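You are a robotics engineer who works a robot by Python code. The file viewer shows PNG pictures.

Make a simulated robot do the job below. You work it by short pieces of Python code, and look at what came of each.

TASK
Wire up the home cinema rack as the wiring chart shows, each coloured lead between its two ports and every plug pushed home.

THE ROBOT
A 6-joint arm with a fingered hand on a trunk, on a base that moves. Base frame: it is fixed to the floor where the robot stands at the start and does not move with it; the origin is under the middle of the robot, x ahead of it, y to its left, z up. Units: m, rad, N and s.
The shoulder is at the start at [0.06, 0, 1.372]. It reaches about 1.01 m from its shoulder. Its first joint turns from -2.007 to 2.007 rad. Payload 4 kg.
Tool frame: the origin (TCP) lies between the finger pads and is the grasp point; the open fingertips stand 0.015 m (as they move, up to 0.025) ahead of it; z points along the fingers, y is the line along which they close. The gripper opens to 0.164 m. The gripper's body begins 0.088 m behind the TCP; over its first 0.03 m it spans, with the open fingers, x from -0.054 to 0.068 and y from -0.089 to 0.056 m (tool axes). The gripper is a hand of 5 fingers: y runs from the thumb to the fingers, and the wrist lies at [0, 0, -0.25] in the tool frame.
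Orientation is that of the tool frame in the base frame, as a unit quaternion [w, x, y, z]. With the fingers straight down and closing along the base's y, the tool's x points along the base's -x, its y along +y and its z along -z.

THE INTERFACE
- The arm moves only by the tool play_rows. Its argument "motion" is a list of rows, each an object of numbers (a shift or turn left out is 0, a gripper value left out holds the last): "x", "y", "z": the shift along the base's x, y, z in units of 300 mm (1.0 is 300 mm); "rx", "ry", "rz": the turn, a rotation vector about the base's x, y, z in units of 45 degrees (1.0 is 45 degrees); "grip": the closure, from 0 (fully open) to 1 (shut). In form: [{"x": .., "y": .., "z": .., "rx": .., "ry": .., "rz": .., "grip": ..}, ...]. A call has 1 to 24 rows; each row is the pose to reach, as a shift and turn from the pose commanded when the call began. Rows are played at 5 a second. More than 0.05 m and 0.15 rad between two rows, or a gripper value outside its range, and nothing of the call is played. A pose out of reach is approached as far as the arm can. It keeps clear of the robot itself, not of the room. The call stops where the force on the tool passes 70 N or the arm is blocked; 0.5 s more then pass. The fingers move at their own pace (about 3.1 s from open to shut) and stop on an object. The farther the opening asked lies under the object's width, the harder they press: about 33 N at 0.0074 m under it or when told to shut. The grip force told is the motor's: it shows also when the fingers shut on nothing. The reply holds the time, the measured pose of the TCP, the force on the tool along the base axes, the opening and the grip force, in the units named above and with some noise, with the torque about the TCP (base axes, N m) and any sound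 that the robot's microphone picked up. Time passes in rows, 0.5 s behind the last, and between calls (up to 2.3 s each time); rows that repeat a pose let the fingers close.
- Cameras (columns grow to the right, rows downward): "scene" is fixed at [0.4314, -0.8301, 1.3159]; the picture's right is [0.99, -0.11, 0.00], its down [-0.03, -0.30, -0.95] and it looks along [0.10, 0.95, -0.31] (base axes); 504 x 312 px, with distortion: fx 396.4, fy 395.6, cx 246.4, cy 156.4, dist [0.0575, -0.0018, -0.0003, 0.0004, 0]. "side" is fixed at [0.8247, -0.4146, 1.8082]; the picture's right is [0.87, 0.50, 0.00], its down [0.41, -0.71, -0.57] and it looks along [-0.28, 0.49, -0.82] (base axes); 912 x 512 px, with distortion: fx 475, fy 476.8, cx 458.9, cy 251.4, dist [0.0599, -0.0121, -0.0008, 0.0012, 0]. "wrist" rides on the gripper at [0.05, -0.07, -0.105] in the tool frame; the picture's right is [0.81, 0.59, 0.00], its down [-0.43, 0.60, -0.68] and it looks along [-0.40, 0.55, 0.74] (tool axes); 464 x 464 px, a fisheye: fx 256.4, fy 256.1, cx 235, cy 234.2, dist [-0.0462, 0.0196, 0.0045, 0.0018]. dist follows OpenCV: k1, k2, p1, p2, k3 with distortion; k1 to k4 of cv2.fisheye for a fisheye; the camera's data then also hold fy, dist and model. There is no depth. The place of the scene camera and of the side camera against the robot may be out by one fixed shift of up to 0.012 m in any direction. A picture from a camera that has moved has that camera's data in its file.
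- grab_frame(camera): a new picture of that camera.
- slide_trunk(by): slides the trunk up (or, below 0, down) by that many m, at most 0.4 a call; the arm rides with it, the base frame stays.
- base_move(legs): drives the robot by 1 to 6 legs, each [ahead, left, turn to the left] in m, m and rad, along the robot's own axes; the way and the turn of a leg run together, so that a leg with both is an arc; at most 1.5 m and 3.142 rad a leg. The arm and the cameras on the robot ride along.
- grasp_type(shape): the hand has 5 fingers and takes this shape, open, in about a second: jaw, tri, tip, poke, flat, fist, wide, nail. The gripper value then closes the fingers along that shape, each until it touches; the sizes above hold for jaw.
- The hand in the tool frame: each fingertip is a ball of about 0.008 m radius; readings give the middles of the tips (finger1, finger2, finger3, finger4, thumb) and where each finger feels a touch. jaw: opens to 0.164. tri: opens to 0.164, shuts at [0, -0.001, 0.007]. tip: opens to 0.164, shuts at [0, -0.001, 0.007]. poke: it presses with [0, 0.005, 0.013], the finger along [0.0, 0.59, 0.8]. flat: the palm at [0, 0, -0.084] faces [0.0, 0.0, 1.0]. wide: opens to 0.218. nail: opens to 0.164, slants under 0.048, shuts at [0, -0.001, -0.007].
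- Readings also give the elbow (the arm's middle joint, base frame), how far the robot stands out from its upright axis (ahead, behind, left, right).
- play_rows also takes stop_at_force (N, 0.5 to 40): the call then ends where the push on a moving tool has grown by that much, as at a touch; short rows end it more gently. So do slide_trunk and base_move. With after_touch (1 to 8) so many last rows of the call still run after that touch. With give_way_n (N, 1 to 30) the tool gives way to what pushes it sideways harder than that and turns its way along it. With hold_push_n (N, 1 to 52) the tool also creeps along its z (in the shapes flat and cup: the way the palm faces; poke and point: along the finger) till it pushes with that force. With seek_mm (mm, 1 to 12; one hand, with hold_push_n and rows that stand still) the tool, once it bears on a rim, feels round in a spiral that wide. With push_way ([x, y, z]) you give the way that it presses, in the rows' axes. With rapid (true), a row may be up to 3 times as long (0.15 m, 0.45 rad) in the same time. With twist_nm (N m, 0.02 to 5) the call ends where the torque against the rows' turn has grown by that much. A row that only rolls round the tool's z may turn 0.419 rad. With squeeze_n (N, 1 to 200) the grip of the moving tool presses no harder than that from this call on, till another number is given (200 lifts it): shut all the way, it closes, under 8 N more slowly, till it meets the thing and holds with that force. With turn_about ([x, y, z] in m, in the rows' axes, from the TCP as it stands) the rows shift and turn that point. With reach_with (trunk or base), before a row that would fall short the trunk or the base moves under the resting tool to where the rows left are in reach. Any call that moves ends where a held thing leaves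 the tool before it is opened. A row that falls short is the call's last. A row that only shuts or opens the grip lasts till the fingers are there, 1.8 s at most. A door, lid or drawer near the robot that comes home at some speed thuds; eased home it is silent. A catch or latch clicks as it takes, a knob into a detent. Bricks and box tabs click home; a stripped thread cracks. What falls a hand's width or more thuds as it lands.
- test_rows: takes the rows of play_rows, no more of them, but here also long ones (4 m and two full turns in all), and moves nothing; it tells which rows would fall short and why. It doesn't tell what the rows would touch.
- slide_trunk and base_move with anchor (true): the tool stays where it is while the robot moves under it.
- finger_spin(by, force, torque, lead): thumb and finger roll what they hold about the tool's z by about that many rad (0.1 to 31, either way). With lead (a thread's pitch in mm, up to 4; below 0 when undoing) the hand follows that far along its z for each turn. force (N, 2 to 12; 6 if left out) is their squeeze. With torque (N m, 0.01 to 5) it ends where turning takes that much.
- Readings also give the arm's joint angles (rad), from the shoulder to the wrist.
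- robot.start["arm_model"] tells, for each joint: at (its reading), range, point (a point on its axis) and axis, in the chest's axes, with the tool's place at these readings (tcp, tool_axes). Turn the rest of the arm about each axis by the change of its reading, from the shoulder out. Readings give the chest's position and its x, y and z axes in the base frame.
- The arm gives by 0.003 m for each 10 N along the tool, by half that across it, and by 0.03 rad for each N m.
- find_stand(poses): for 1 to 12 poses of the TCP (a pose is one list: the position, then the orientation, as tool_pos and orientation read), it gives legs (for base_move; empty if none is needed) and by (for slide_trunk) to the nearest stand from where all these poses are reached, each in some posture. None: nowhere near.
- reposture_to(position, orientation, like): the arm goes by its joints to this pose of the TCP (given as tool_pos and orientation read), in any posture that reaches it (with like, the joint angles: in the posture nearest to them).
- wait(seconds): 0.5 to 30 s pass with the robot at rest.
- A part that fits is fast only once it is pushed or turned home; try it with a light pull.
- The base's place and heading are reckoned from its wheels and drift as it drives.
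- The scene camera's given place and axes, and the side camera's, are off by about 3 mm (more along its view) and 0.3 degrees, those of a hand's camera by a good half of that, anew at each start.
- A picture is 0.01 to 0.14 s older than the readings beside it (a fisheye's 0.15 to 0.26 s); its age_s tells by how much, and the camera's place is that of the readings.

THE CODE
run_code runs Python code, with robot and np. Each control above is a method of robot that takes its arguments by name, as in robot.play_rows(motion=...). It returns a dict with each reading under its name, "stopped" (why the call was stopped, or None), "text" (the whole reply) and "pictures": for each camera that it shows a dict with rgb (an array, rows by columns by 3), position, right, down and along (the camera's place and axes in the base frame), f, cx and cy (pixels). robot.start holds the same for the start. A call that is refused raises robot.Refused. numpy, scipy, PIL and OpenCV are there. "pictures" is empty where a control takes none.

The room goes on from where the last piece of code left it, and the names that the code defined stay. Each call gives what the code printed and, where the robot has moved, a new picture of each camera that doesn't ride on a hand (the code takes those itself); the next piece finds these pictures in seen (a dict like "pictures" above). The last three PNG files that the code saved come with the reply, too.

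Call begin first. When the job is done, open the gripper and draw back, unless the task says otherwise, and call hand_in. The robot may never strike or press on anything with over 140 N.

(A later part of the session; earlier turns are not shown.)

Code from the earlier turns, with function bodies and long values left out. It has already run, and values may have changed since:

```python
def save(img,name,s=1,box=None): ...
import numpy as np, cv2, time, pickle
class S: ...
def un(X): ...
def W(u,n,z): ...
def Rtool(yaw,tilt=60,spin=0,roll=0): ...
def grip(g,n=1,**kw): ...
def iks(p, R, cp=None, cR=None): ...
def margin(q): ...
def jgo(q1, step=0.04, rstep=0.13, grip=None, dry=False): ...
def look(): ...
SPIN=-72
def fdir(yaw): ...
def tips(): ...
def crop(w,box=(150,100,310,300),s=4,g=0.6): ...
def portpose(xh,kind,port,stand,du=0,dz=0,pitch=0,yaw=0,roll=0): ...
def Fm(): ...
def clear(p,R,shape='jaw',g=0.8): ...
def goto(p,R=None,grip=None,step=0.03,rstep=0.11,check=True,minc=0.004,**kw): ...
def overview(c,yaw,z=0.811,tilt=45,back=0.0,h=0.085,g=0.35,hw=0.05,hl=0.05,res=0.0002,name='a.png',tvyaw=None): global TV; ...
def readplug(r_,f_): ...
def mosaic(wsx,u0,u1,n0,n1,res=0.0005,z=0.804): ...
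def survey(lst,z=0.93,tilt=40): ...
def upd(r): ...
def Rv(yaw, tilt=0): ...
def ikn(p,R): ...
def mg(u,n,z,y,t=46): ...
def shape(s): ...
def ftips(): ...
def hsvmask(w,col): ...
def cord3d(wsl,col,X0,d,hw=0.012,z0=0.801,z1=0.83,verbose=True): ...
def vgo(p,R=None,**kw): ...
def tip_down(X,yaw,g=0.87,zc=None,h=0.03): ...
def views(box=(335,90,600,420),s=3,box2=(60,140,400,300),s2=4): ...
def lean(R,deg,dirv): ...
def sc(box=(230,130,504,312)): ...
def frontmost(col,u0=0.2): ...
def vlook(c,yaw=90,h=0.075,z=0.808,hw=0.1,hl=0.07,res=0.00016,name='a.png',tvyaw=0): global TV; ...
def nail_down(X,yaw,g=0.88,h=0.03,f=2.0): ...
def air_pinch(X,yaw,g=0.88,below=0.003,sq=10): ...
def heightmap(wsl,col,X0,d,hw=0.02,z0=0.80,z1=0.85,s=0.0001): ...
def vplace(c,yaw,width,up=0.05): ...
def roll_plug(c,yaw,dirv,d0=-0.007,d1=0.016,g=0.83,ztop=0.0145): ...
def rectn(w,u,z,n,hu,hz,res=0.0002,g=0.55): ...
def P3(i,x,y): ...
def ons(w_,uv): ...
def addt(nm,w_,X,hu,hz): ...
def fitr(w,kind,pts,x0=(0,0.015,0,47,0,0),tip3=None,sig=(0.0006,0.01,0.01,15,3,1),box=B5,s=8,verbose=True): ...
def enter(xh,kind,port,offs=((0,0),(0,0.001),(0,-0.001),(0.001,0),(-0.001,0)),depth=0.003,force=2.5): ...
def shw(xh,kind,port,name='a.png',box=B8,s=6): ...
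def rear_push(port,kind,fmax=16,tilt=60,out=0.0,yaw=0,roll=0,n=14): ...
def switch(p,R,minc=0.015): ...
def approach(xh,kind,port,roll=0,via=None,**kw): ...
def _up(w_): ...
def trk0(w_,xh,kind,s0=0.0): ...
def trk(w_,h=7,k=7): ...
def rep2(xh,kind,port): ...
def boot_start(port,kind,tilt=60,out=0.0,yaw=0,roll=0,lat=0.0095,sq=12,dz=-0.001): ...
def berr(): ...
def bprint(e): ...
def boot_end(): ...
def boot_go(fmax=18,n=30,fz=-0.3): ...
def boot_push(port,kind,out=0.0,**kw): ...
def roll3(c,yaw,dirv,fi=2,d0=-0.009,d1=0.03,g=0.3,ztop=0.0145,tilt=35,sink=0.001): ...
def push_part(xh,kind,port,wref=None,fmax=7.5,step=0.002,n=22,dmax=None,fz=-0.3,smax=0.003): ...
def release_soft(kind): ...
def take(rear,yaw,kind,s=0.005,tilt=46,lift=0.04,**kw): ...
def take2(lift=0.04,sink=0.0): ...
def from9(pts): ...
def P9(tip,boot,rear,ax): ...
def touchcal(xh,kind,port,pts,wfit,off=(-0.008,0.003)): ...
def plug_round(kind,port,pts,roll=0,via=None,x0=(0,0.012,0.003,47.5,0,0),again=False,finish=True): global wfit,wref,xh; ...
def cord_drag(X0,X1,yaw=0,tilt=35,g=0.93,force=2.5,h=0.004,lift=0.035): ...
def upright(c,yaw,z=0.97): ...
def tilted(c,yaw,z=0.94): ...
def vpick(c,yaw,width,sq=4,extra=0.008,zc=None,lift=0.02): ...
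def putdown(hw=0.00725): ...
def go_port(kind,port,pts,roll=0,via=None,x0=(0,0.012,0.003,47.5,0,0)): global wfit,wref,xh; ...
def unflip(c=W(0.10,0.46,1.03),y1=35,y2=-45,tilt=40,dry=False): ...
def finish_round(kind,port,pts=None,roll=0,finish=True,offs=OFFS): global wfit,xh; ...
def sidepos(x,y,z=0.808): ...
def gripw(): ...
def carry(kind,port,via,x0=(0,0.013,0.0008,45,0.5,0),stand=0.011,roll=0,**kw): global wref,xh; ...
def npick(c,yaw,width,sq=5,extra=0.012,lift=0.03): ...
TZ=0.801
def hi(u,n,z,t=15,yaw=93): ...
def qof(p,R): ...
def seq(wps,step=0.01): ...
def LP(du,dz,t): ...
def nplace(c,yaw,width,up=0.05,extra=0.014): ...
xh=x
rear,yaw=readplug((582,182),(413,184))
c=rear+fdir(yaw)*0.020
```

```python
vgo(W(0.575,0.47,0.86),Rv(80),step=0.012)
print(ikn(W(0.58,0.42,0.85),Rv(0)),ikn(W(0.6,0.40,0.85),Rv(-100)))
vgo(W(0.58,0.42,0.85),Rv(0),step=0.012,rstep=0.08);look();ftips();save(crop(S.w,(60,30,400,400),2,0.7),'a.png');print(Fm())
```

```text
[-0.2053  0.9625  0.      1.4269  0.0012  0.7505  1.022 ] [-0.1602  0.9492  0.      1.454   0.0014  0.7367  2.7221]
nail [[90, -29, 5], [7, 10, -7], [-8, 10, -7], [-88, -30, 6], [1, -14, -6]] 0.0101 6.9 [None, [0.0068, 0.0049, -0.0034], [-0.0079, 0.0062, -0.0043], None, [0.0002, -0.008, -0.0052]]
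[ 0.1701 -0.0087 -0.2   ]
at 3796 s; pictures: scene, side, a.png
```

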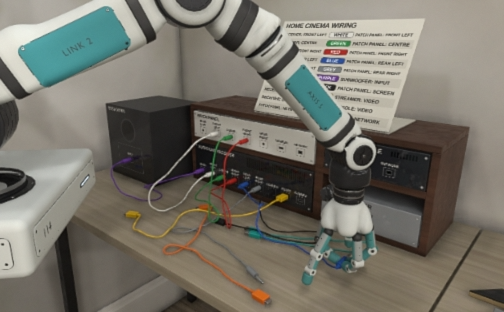

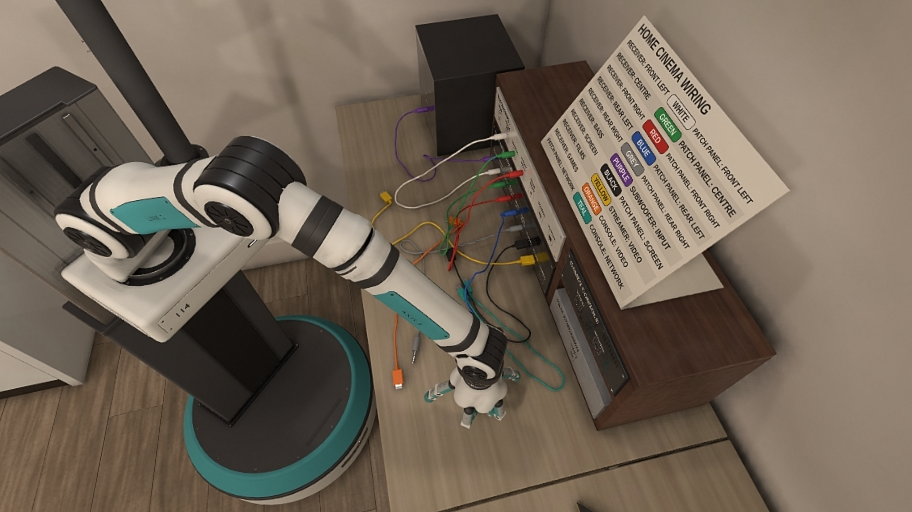

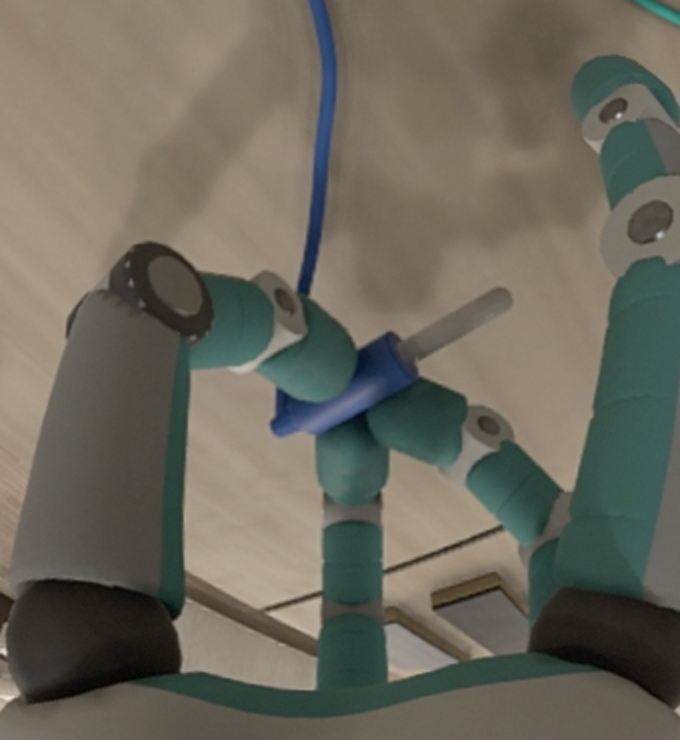

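```python
for y in (-70,-80,-95):
    R=Rtool(y,46,SPIN);print(y,iks(W(0.58,0.41,0.812),R)[1],clear(W(0.58,0.41,0.815),R))
vgo(W(0.59,0.415,0.85),Rv(-88),step=0.012,rstep=0.08);look();ftips();print(Fm())
nplace(W(0.60,0.415,0),-88,0.0145)
save(crop(S.w,(60,30,400,400),2,0.7),'a.png')
```

```text
-70 [-0.4309  0.9974  0.      1.8289  1.2116 -0.6451  1.4721] {'rack': np.float64(0.1691), 'sub': np.float64(0.5156), 'table': np.float64(-0.0129), 'wall': np.float64(0.816)}
-80 [-0.465   1.029   0.      1.7384  1.4989 -0.7012  1.3562] {'rack': np.float64(0.1616), 'sub': np.float64(0.5011), 'table': np.float64(-0.0129), 'wall': np.float64(0.808)}
-95 [-0.4928  1.0919  0.      1.5735  1.8553 -0.8302  1.2293] {'rack': np.float64(0.1533), 'sub': np.float64(0.4921), 'table': np.float64(-0.0129), 'wall': np.float64(0.806)}
nail [[90, -29, 5], [7, 11, -8], [-7, 11, -7], [-88, -30, 6], [0, -14, -7]] 0.0102 7.5 [None, [0.007, 0.0041, -0.0039], [-0.0074, 0.0051, -0.0039], None, [0.0009, -0.008, -0.0051]]
[-0.1701  0.0087  0.13  ]
placed [-0.3  1.3 10.4] [0.1 0.2 1. ]
at 3809 s; pictures: scene, side, a.png
```

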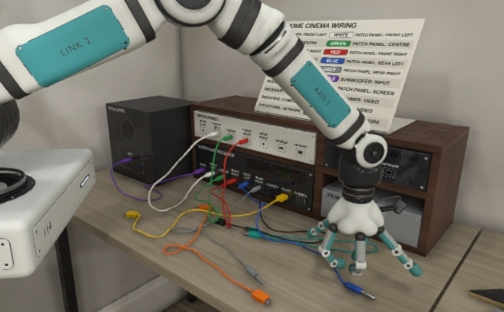

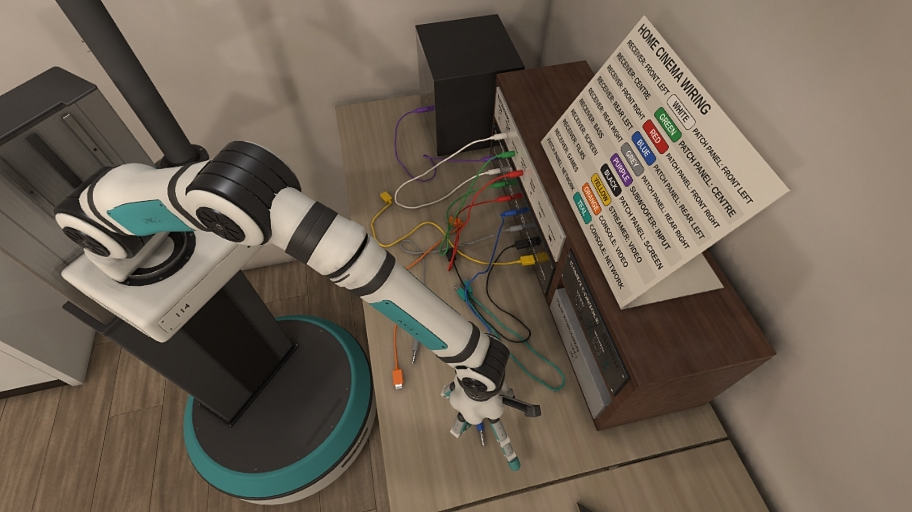

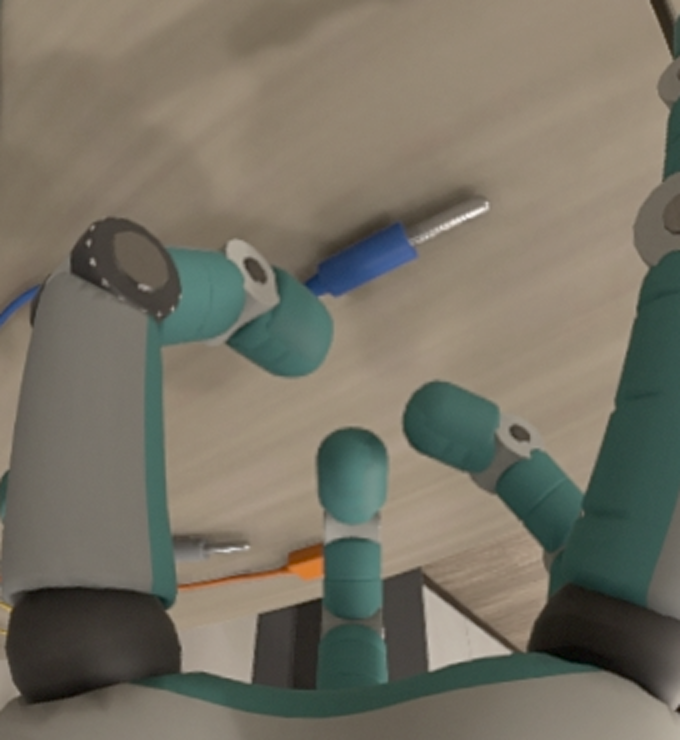

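```python
vgo(W(0.55,0.42,0.90),Rv(0),rstep=0.12);upd(robot.slide_trunk(by=0.13));look()
tilted(W(0.55,0.45,0),30,z=0.96);print(S.q)
w=overview(W(0.595,0.412,0),-88,z=0.808,hw=0.08,hl=0.08);print(S.q)
```

```text
[ 0.009  1.045  0.     1.606  1.37   0.782 -0.572]
Traceback (most recent call last):
  File "code297", line 3, in <module>
    w=overview(W(0.595,0.412,0),-88,z=0.808,hw=0.08,hl=0.08);print(S.q)
  File "code71", line 11, in overview
    goto(p,R,step=0.025,rstep=0.1)
    ~~~~^^^^^^^^^^^^^^^^^^^^^^^^^^
  File "code65", line 21, in goto
    if e>0.004: raise RuntimeError('path not reachable %.3f %s'%(e,qs[-1]))
                ^^^^^^^^^^^^^^^^^^^^^^^^^^^^^^^^^^^^^^^^^^^^^^^^^^^^^^^^^^^
RuntimeError: path not reachable 0.165 [-0.4695  1.1892  0.      1.5797  1.6452 -0.7387  1.3479]
at 3821 s; pictures: scene, side
```

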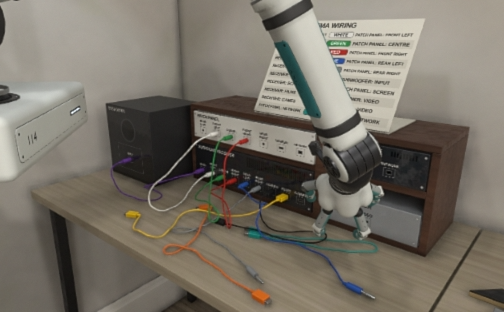

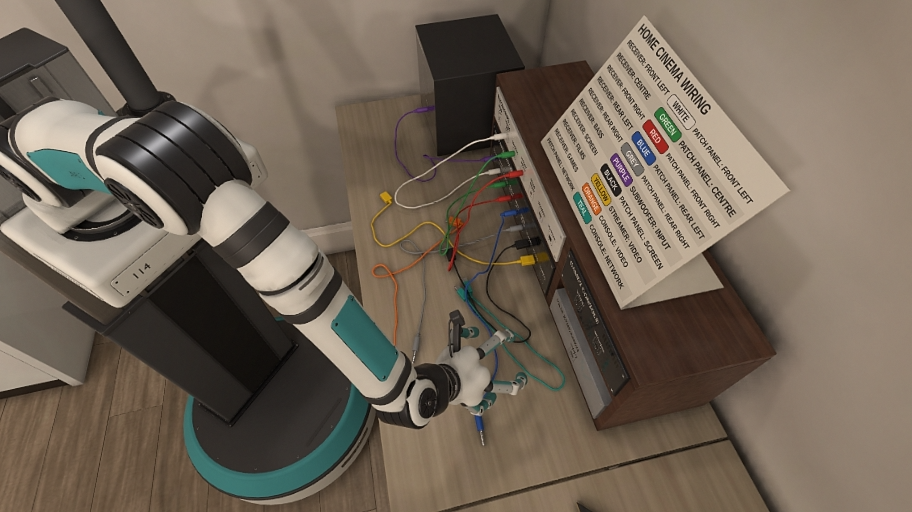

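```python
def switchq(q,minc=0.015):
    ps=jgo(q,dry=True);g=1-S.r['opening']/0.164
    c0=clear(S.p,S.R,'jaw',g);cl={k:round(min(clear(a,b,'jaw',g)[k] for a,b in ps),3) for k in ('rack','sub','table','wall')}
    for k in cl: assert cl[k]>=min(minc,c0[k]-0.002),(k,cl)
    jgo(q);look()
def tilted2(c,yaw,z=0.96):
    if S.r['shape']!='jaw': shape('jaw')
    grip(0.35,1,squeeze_n=6);grip(0.35,1)
    q=iks(np.array([c[0],c[1],z]),Rtool(yaw,46,SPIN))[1];print(q);assert q[5]<0
    switchq(q)
tilted2(W(0.55,0.42,0),-50);print(S.q)
w=overview(W(0.595,0.412,0),-88,z=0.808,hw=0.08,hl=0.08);print(S.q)
```

```text
[-0.3978  0.908   0.      1.9864  0.6827 -0.599   1.67  ]
[-0.403  0.902  0.     1.995  0.686 -0.602  1.67 ]
[-0.468  1.185  0.     1.59   1.632 -0.737  1.36 ]
at 3829 s; pictures: scene, side, a.png
```

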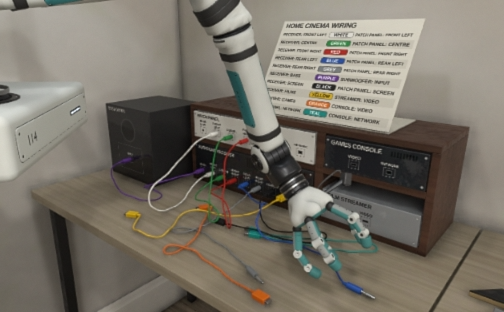

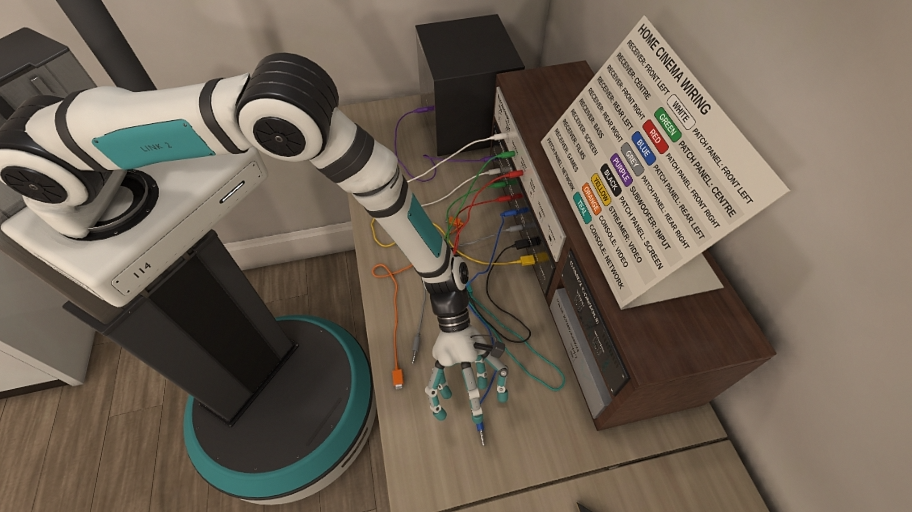

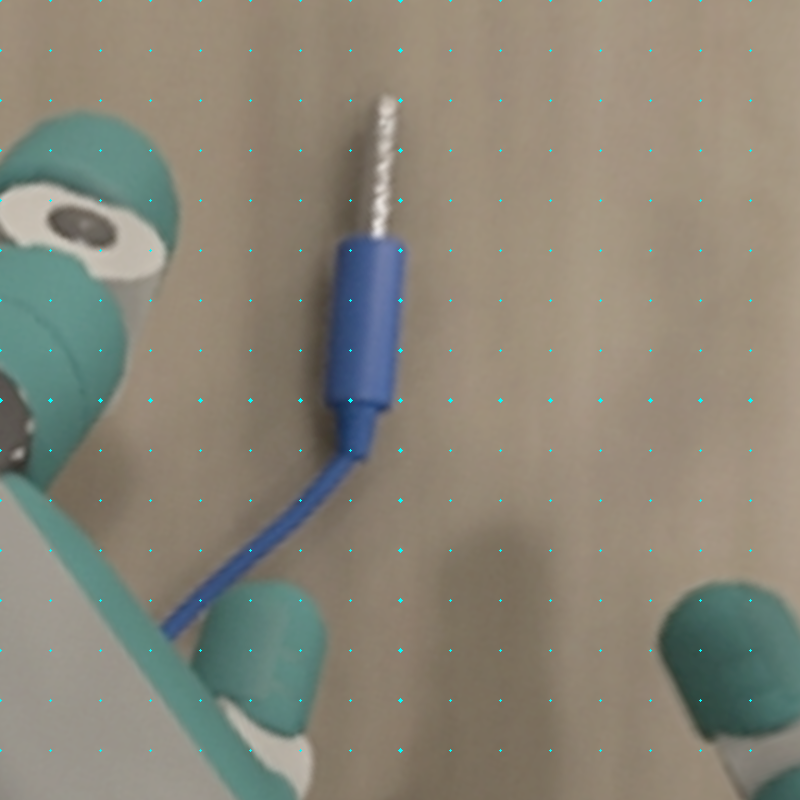

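```python
rear,yaw=readplug((359,405),(372,240))
ok=take(rear,yaw,'jack',s=0.0065);print(ok,gripw())
```

```text
rear [0.5937 0.4202 0.808 ] yaw -92.5 len 33.1
clr 0.1451 margin 0.64
touch err [-1.5  0.3 -1. ] True
 t 3841.9 tips [[0, -23, 6], [22, -7, 6], [14, 20, 7], [-14, 20, 6], [-22, -7, 6]] op 0.0293 gf 0.2 touch [None, None, [11, 25, 9], [-11, 25, 11], None]
[ 0.8 -0.2  1.7]
 t 3848.8 tips [[0, -11, 2], [12, -3, 4], [13, 12, 4], [-13, 10, 4], [-13, -4, 4]] op 0.0232 gf 5.8 touch [None, None, [7, 12, 6], [-7, 11, 5], None]
[ 0.1  0.1 -0.2]
 t 3858.0 tips [[-2, -10, 2], [9, -3, 3], [13, 10, 5], [-11, 9, 4], [-12, -5, 4]] op 0.0222 gf 9.3 touch [None, None, [8, 9, 5], [-8, 7, 3], None]
True 0.0245073458375239
at 3858 s; pictures: scene, side, a.png
```

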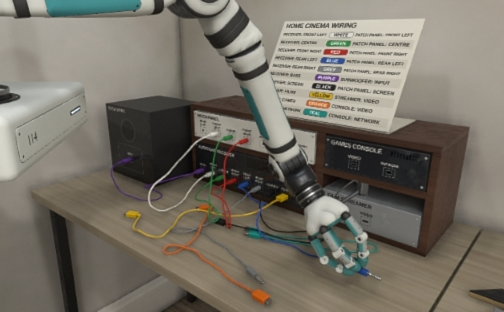

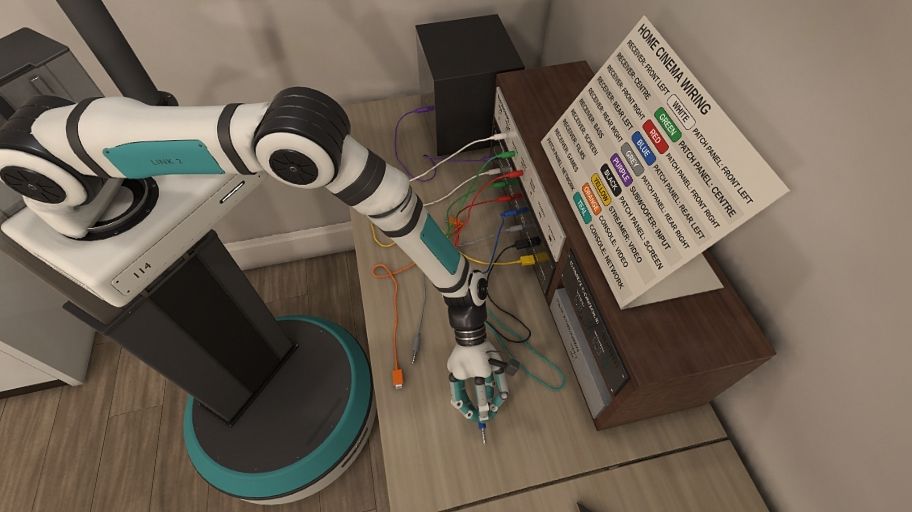

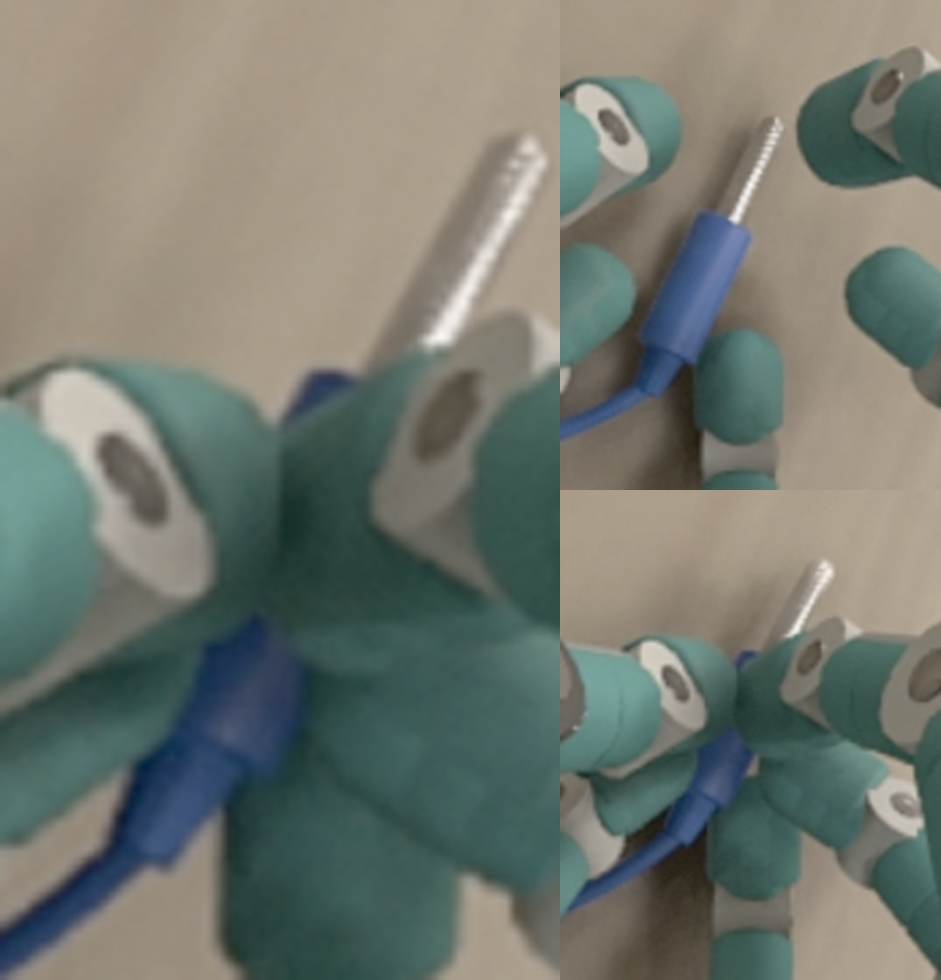

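```python
via=[(0.5,0.40,0.93,-60),(0.35,0.40,1.02,-20),(0.14,0.40,1.06,0),(-0.05,0.42,1.05,0)]
for u,n,z,y in via:
    q=iks(W(u,n,z),Rtool(y,45,SPIN))[1];print(q,margin(q))
x0=np.array((0,0.013,0.0008,45,0.5,0))
for roll in (0,5,10,15):
    p,R=portpose(x0,'jack','P_RL',-0.028,roll=roll);print(roll,clear(p,R,'jaw',0.87),iks(p,R)[1])
print(S.r['trunk travel left (down, up)'])
```

```text
[-0.5464  0.9727  0.      1.9828  1.0049 -0.6731  1.6651] 0.5828337560681167
[-0.6643  0.6386  0.      2.3522  0.3079 -0.6423  1.822 ] 0.21346572897013516
[-1.1013  0.5186  0.      2.3645  0.4803 -0.5501  1.7178] 0.20110736305046206
[-1.4788  0.7008  0.      1.9966  1.2134 -0.5257  1.2811] 0.4759822509126992
0 {'rack': np.float64(-0.0002), 'sub': np.float64(0.0194), 'table': np.float64(0.1775), 'wall': np.float64(0.321)} [-1.2912  1.1082  0.      1.2998  1.63   -0.3752  0.653 ]
5 {'rack': np.float64(-0.0002), 'sub': np.float64(0.0239), 'table': np.float64(0.1765), 'wall': np.float64(0.335)} [-1.2687  1.0908  0.      1.3386  1.4753 -0.3044  0.8521]
10 {'rack': np.float64(-0.0002), 'sub': np.float64(0.0287), 'table': np.float64(0.1756), 'wall': np.float64(0.346)} [-1.2459  1.078   0.      1.3728  1.2312 -0.2458  1.1385]
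15 {'rack': np.float64(-0.0002), 'sub': np.float64(0.0338), 'table': np.float64(0.1747), 'wall': np.float64(0.351)} [-1.2228  1.0698  0.      1.4025  0.8692 -0.2108  1.5414]
[-0.859, 0.131]
at 3858 s; pictures: none, as the robot has not moved
```

```python
goto(W(0.5,0.41,0.87),Rtool(-65,45,SPIN),step=0.015,rstep=0.07)
upd(robot.slide_trunk(by=0.10));look();tips()
carry('jack','P_RL',[(0.35,0.40,1.02,-20),(0.14,0.40,1.07,0),(-0.05,0.42,1.06,0)]);print(Fm(),S.q)
```

```text
t 3864.9 tips [[-2, -10, 2], [9, -3, 3], [13, 10, 5], [-11, 9, 4], [-12, -5, 4]] op 0.0219 gf 9.0 touch [None, None, [9, 9, 6], [-9, 8, 4], None]
loc n=12 d(unz)mm [1.2 0.  1. ] sd [0.2 0.4 0.3] rot [0.08 0.09 0.01] med px 0.21
[ 0.9 -9.3  0.6]
 t 3882.3 tips [[-2, -10, 2], [9, -3, 3], [13, 10, 5], [-11, 9, 4], [-12, -5, 4]] op 0.0219 gf 8.9 touch [None, None, [9, 9, 6], [-7, 8, 4], None]
[-0.0553 -0.2635 -0.18  ] [-1.319  1.26   0.     1.312  1.257 -0.415  1.077]
at 3883 s; pictures: scene, side, b.png
```

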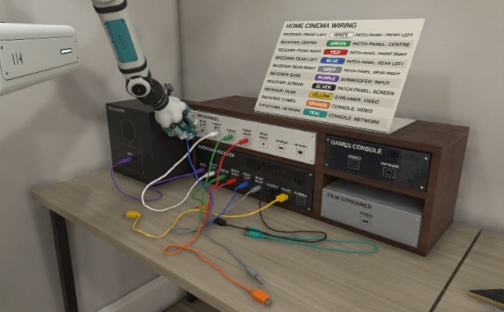

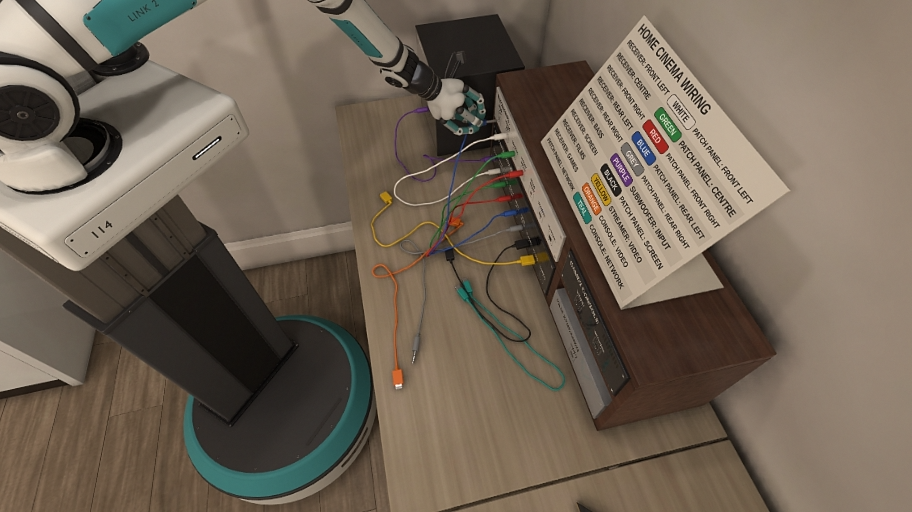

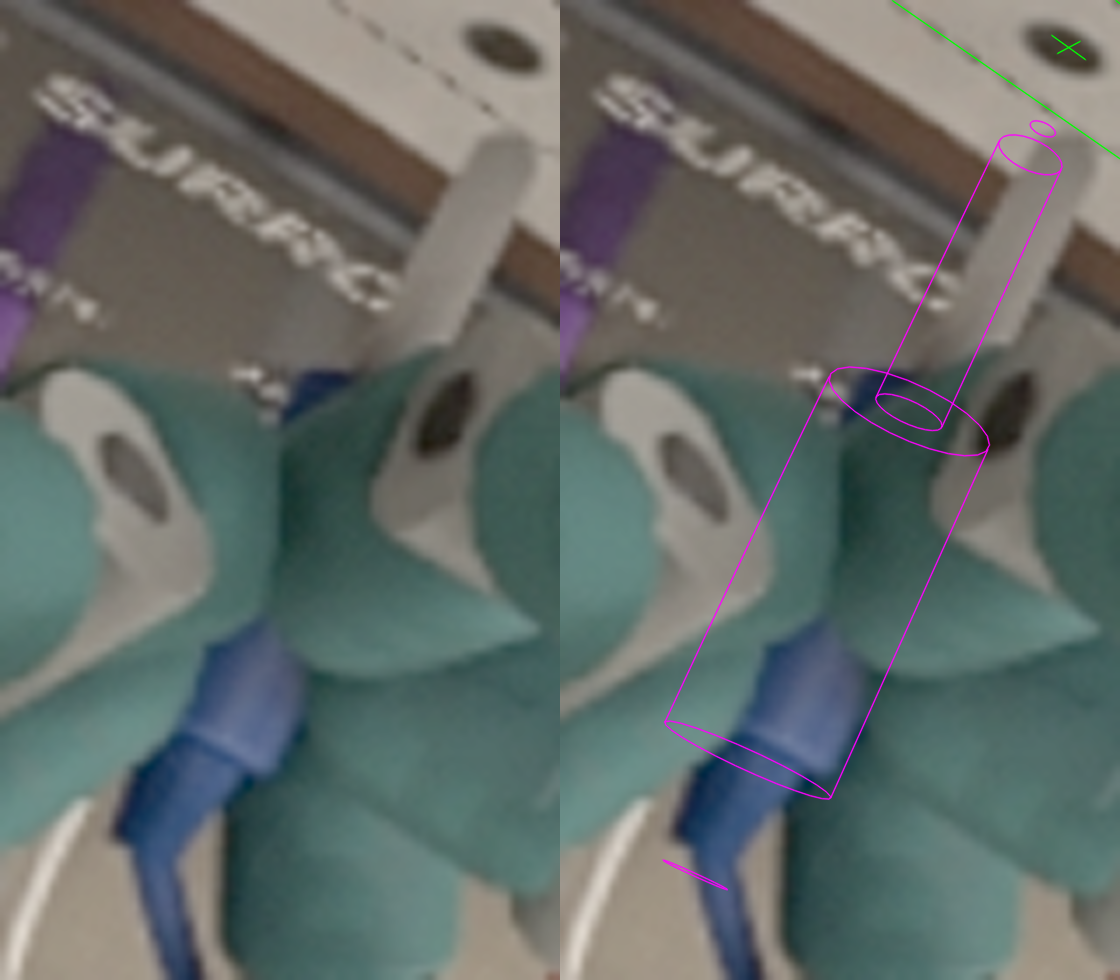

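```python
d=finish_round('jack','P_RL',P9((515,133),(143,848),(205,753),(408,330)));print(d,xh)
```

```text
fit [ 0.2 11.6  2. ] [45.4 -2.1  0. ] res [-0.5 -0.3 -0.1  0.7 -0.7 -1.5 -0.8]
servo 1 [-8.6 -6.5  2.5]
touch [-7.2 -0.2  3.4] [-0.1 -1.1 -0.5] True
fit [ 0.2 11.7  2.3] [45.4 -2.1  0. ] res [-0.6 -0.2 -0.1  0.5 -0.7 -1.7 -0.8 -0.  -0.  -0.1]
servo 1 [ 0.1 -2.8  2.3]
  try [-0.6  2.9  2.1] [-0.2 -0.1 -0. ]
[-0.3  4.8  2.7] F [-0.2 -0.4 -0.1] slip 0.1 (0.98) depth 4.9 0.0219 9.5
[0.3 7.1 3.5] F [-0.5 -0.   0.1] slip 0.1 (0.98) depth 7.2 0.0219 8.8
[0.1 9.3 3.3] F [0.2 0.  0.1] slip 0.1 (0.99) depth 9.4 0.0219 8.9
[-0.4 10.8  2.8] F [-0.3 -2.1 -0.2] slip 0.1 (0.97) depth 10.9 0.0219 8.8
[-0.5 11.8  2.3] F [ 0.5 -3.9 -0. ] slip 0.1 (0.99) depth 11.9 0.0219 9.2
[-0.1 14.4  1.9] F [-0.5 -3.2 -0.2] slip -0.1 (0.99) depth 14.3 0.0219 8.9
[-0.1 17.   2.7] F [-0.  -3.   0.1] slip -0.1 (0.99) depth 16.9 0.0219 8.8
[-0.2 18.4  2.4] F [-0.1 -4.4 -0.1] slip -0.1 (0.99) depth 18.3 0.0219 9.0
[-0.3 19.3  1.9] F [-0.  -6.6 -0.3] slip -0.2 (0.98) depth 19.1 0.0219 9.1
[-0.3 19.9  2.5] F [-0.2 -7.2 -0.2] slip -0.2 (0.99) depth 19.7 0.0219 9.8
[ 0.  21.1  2.9] F [-0.2 -7.7  0.3] slip -1.3 (0.98) depth 19.8 0.0218 9.0
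release [[-0.2, -4.4, 0.5], [-0.4, -3.2, 2.6], [0.2, 1.2, 0.8], [0.1, -0.3, 0.1], [0.5, -0.0, 0.5]]
[ -1.  -13.3   3.5] [-0.2 -4.4  0.3]
[ -1.4 -13.2   3.1] [-0.  -8.5  0.7]
[ -0.8 -11.4   2.8] [  0.4 -10.9   2.1]
[ -1.  -10.9   3.1] [  1.4 -13.3   1.6]
[-0.9 -7.2  4.2] [ 0.1 -8.9 -0.3]
[-0.8 -6.8  4. ] [ 0.4 -9.1 -0.4]
[-0.9 -4.8  4.6] [-0.4 -9.1 -0.5]
[-0.8 -3.2  4.1] [-0.2 -9.6  0.2]
SOUND heard snap
[-1.  -1.2  4. ] [-0.3 -9.5  0.1]
[-1.5 -0.4  4.4] [  0.4 -11.3   0.8]
[-1.7 -0.3  3.6] [  0.4 -14.8   0.8]
 t 3956.3 tips [[3, -9, 12], [7, 2, 11], [8, 13, 6], [-10, 11, 7], [-4, -2, 8]] op 0.0001 gf 5.1 touch [None, None, None, [-6, 11, 13], None]
snap True
0.01984503738783516 [ 0.0002  0.0117  0.0023 45.3743 -2.1091  0.    ]
at 3962 s; pictures: scene, side, c.png, b.png, a.png
```

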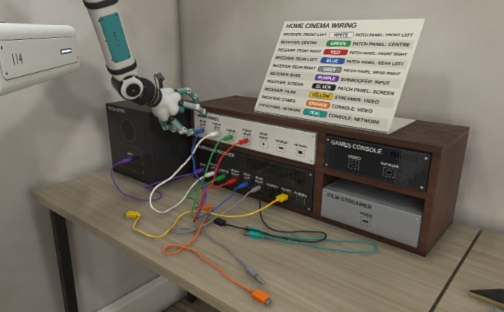

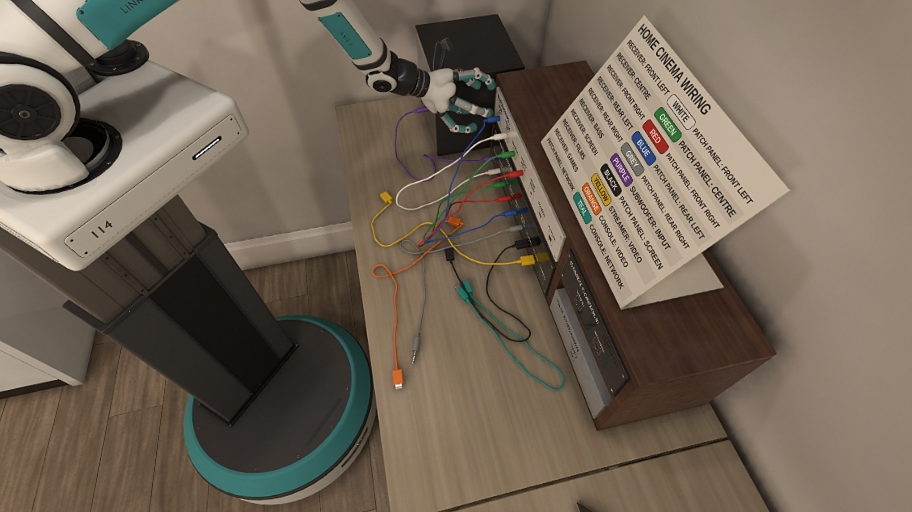

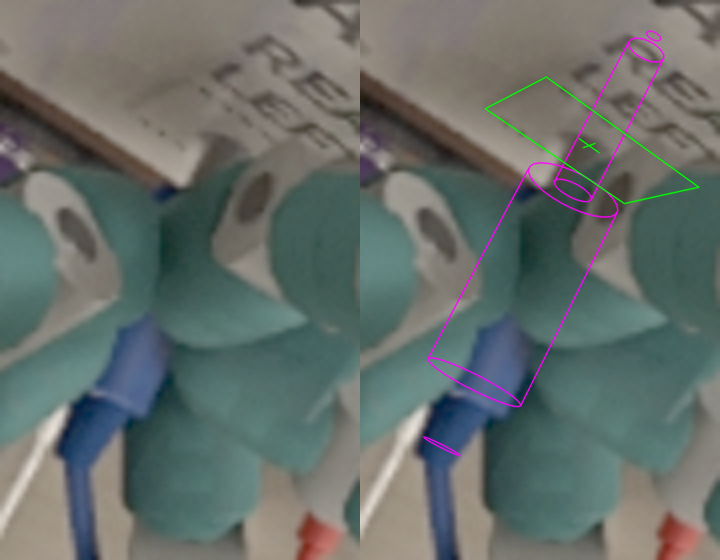

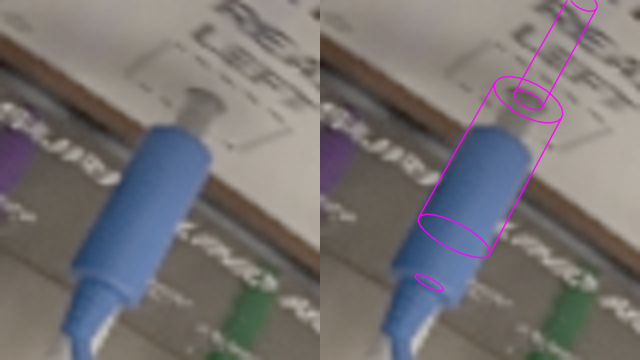

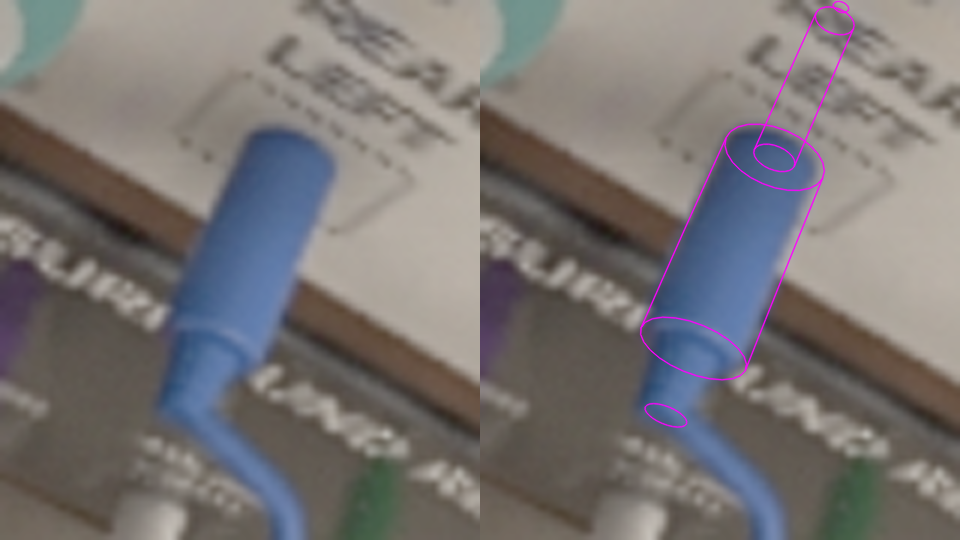

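```python
goto(W(-0.04,0.45,1.06),Rtool(0,45,SPIN),step=0.02)
goto(W(0.15,0.42,1.05),Rtool(0,45,SPIN),step=0.03)
ws=survey([(0.36,0.46,0),(0.24,0.40,0),(0.12,0.36,0),(0.0,0.33,0)],z=0.97,tilt=35)
ws+=survey([(0.3,0.33,0),(0.5,0.35,0),(0.52,0.48,0)],z=0.97,tilt=35)
save(mosaic(ws,-0.1,0.7,0.2,0.65,res=0.0005),'a.png');views()
```

```text
at 3984 s; pictures: scene, side, a.png, b.png, c.png
```

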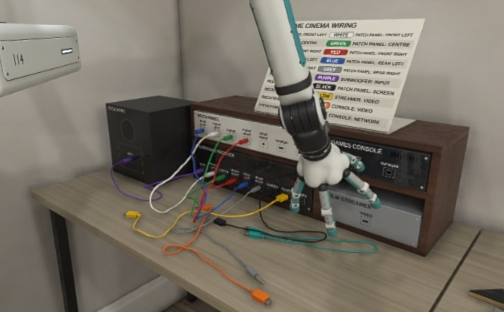

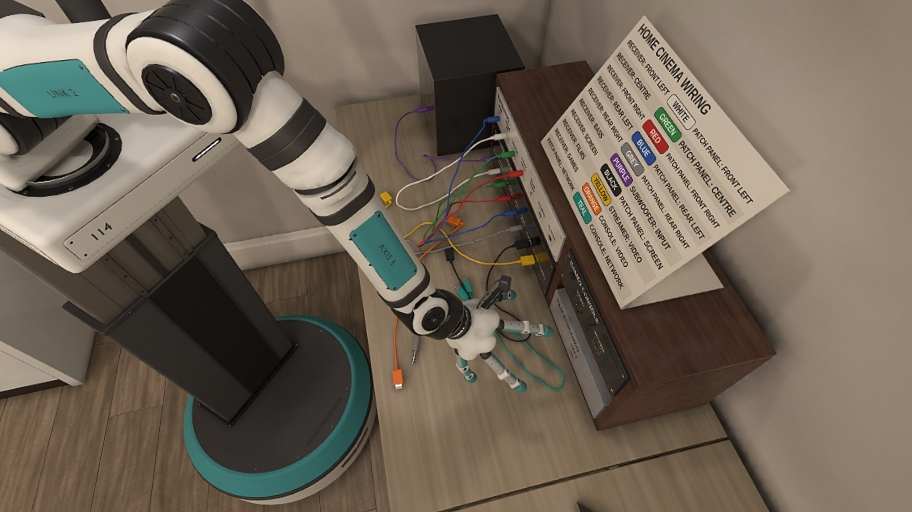

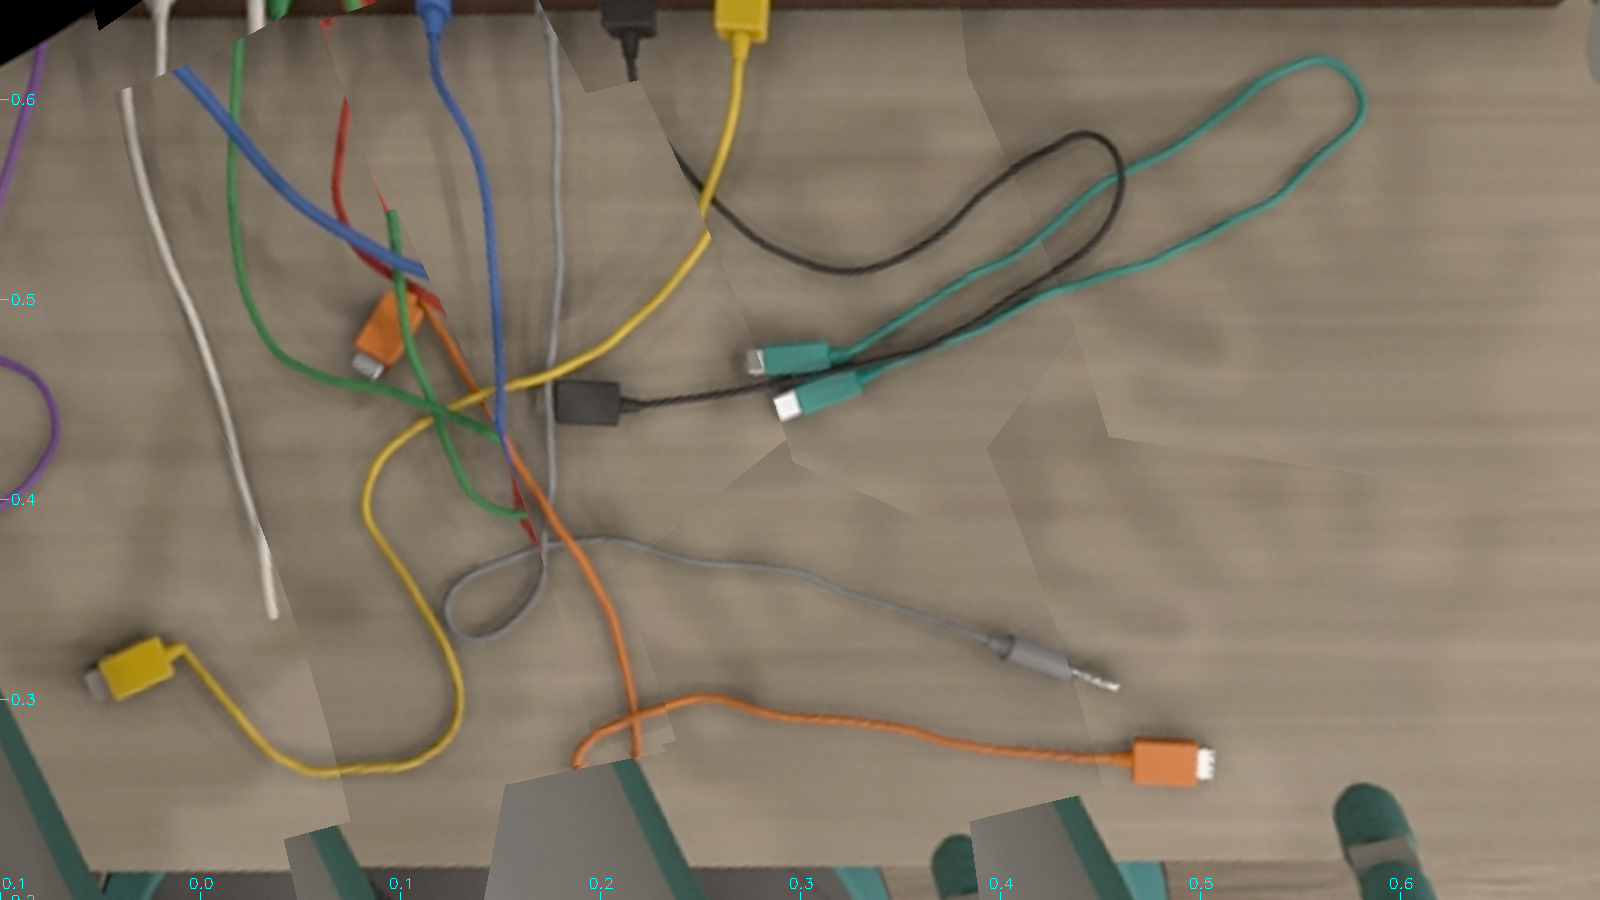

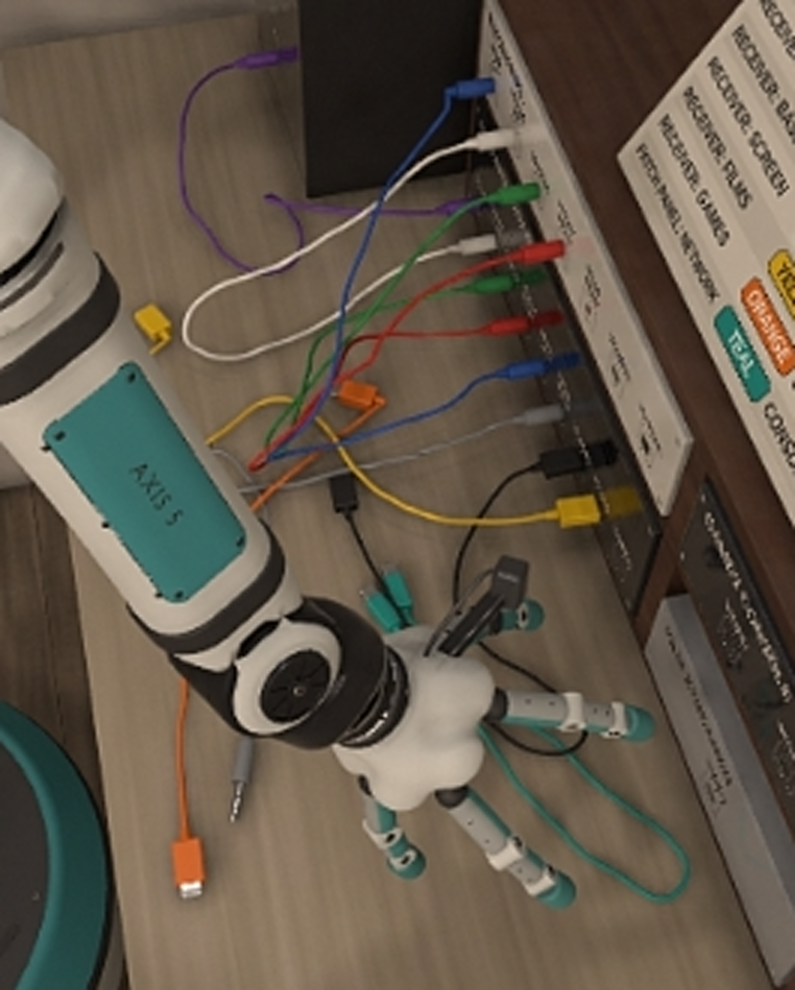

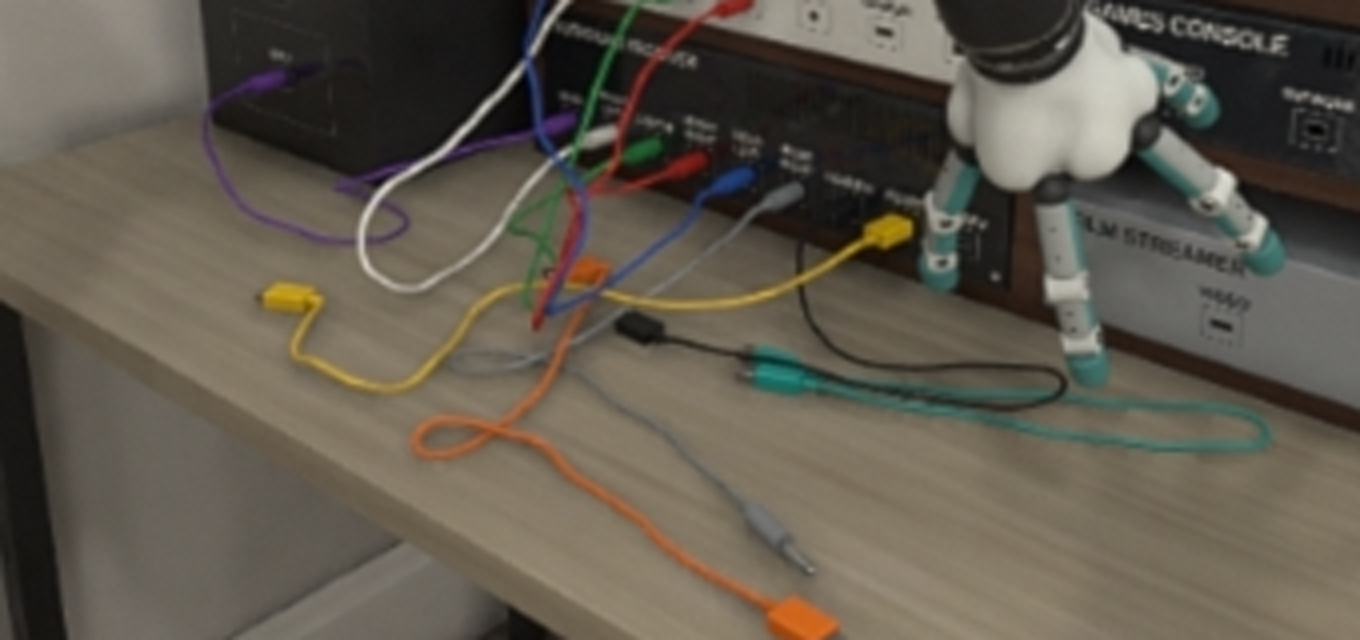

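```python
print([j['range'] for j in robot.start['arm_model']['joints']] if isinstance(robot.start['arm_model'],dict) and 'joints' in robot.start['arm_model'] else robot.start['arm_model'])
for y in (-110,-120,-135): print(y,iks(W(0.63,0.34,0.812),Rtool(y,46,SPIN))[1])
goto(W(0.35,0.33,1.0),Rtool(0,35,SPIN),grip=0.35)
upright(W(0.25,0.25,0),90,z=1.0);print(S.q)
vgo(W(0.0,0.24,0.98),Rv(110),step=0.03)
w=vlook(W(-0.03,0.29,0),yaw=113,h=0.075,hw=0.1,hl=0.08,res=0.0002);print(S.q)
```

```text
{'at': [0.55536, 0.10751, 0.0, 2.2143, -0.00052, 0.81978, -2.12564], 'range': [[-1.95477, 1.95477], [-0.31416, 2.70526], [0.0, 0.0], [0.03491, 2.56563], [-2.86234, 2.86234], [-1.41372, 1.41372], [-3.00197, 3.00197]], 'point': [[0.0591, -0.0003, -0.0996], [0.059, -0.0003, 0.0004], [0.0686, -0.0063, 0.1056], [0.1239, -0.0407, 0.3469], [0.2269, -0.1046, 0.2872], [0.3977, -0.2105, 0.0997], [0.3978, -0.2105, 0.0297]], 'axis': [[0.0007, 0.0002, -1.0], [0.5272, 0.8497, 0.0005], [0.0, 0.0, 0.0], [0.5272, 0.8497, 0.0005], [0.6216, -0.3852, -0.682], [0.5269, 0.8499, 0.0002], [0.0006, -0.0001, -1.0]], 'slides': [False, False, False, False, False, False, False], 'tcp': [0.3979, -0.2105, -0.1503], 'tool_axes': [[-1.0, 0.0002, -0.0006], [0.0002, 1.0, -0.0001], [0.0006, -0.0001, -1.0]]}
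-110 [-0.375   1.7223  0.      0.9855  1.9328 -0.8764  1.3088]
-120 [-0.3719  1.7997  0.      0.7914  2.1344 -1.0007  1.2243]
Traceback (most recent call last):
  File "code304", line 2, in <module>
    for y in (-110,-120,-135): print(y,iks(W(0.63,0.34,0.812),Rtool(y,46,SPIN))[1])
                                       ~~~~~~~~~~~~~~~~~~~~~~~~~~~~~~~~~~~~~~~~^^^
IndexError: list index out of range
at 3984 s; pictures: none, as the robot has not moved
```

```python
goto(W(0.38,0.36,1.0),Rtool(0,35,SPIN),grip=0.35)
upright(W(0.3,0.28,0),90,z=1.0);print(S.q)
vgo(W(0.0,0.24,0.98),Rv(110),step=0.03)
w=vlook(W(-0.03,0.29,0),yaw=113,h=0.075,hw=0.1,hl=0.08,res=0.0002);print(S.q)
```

```text
[-0.644  0.81   0.     2.164  0.009  0.164 -0.12 ]
[-1.384  1.236  0.     1.637 -0.007  0.271  0.236]
at 3999 s; pictures: scene, side, a.png
```

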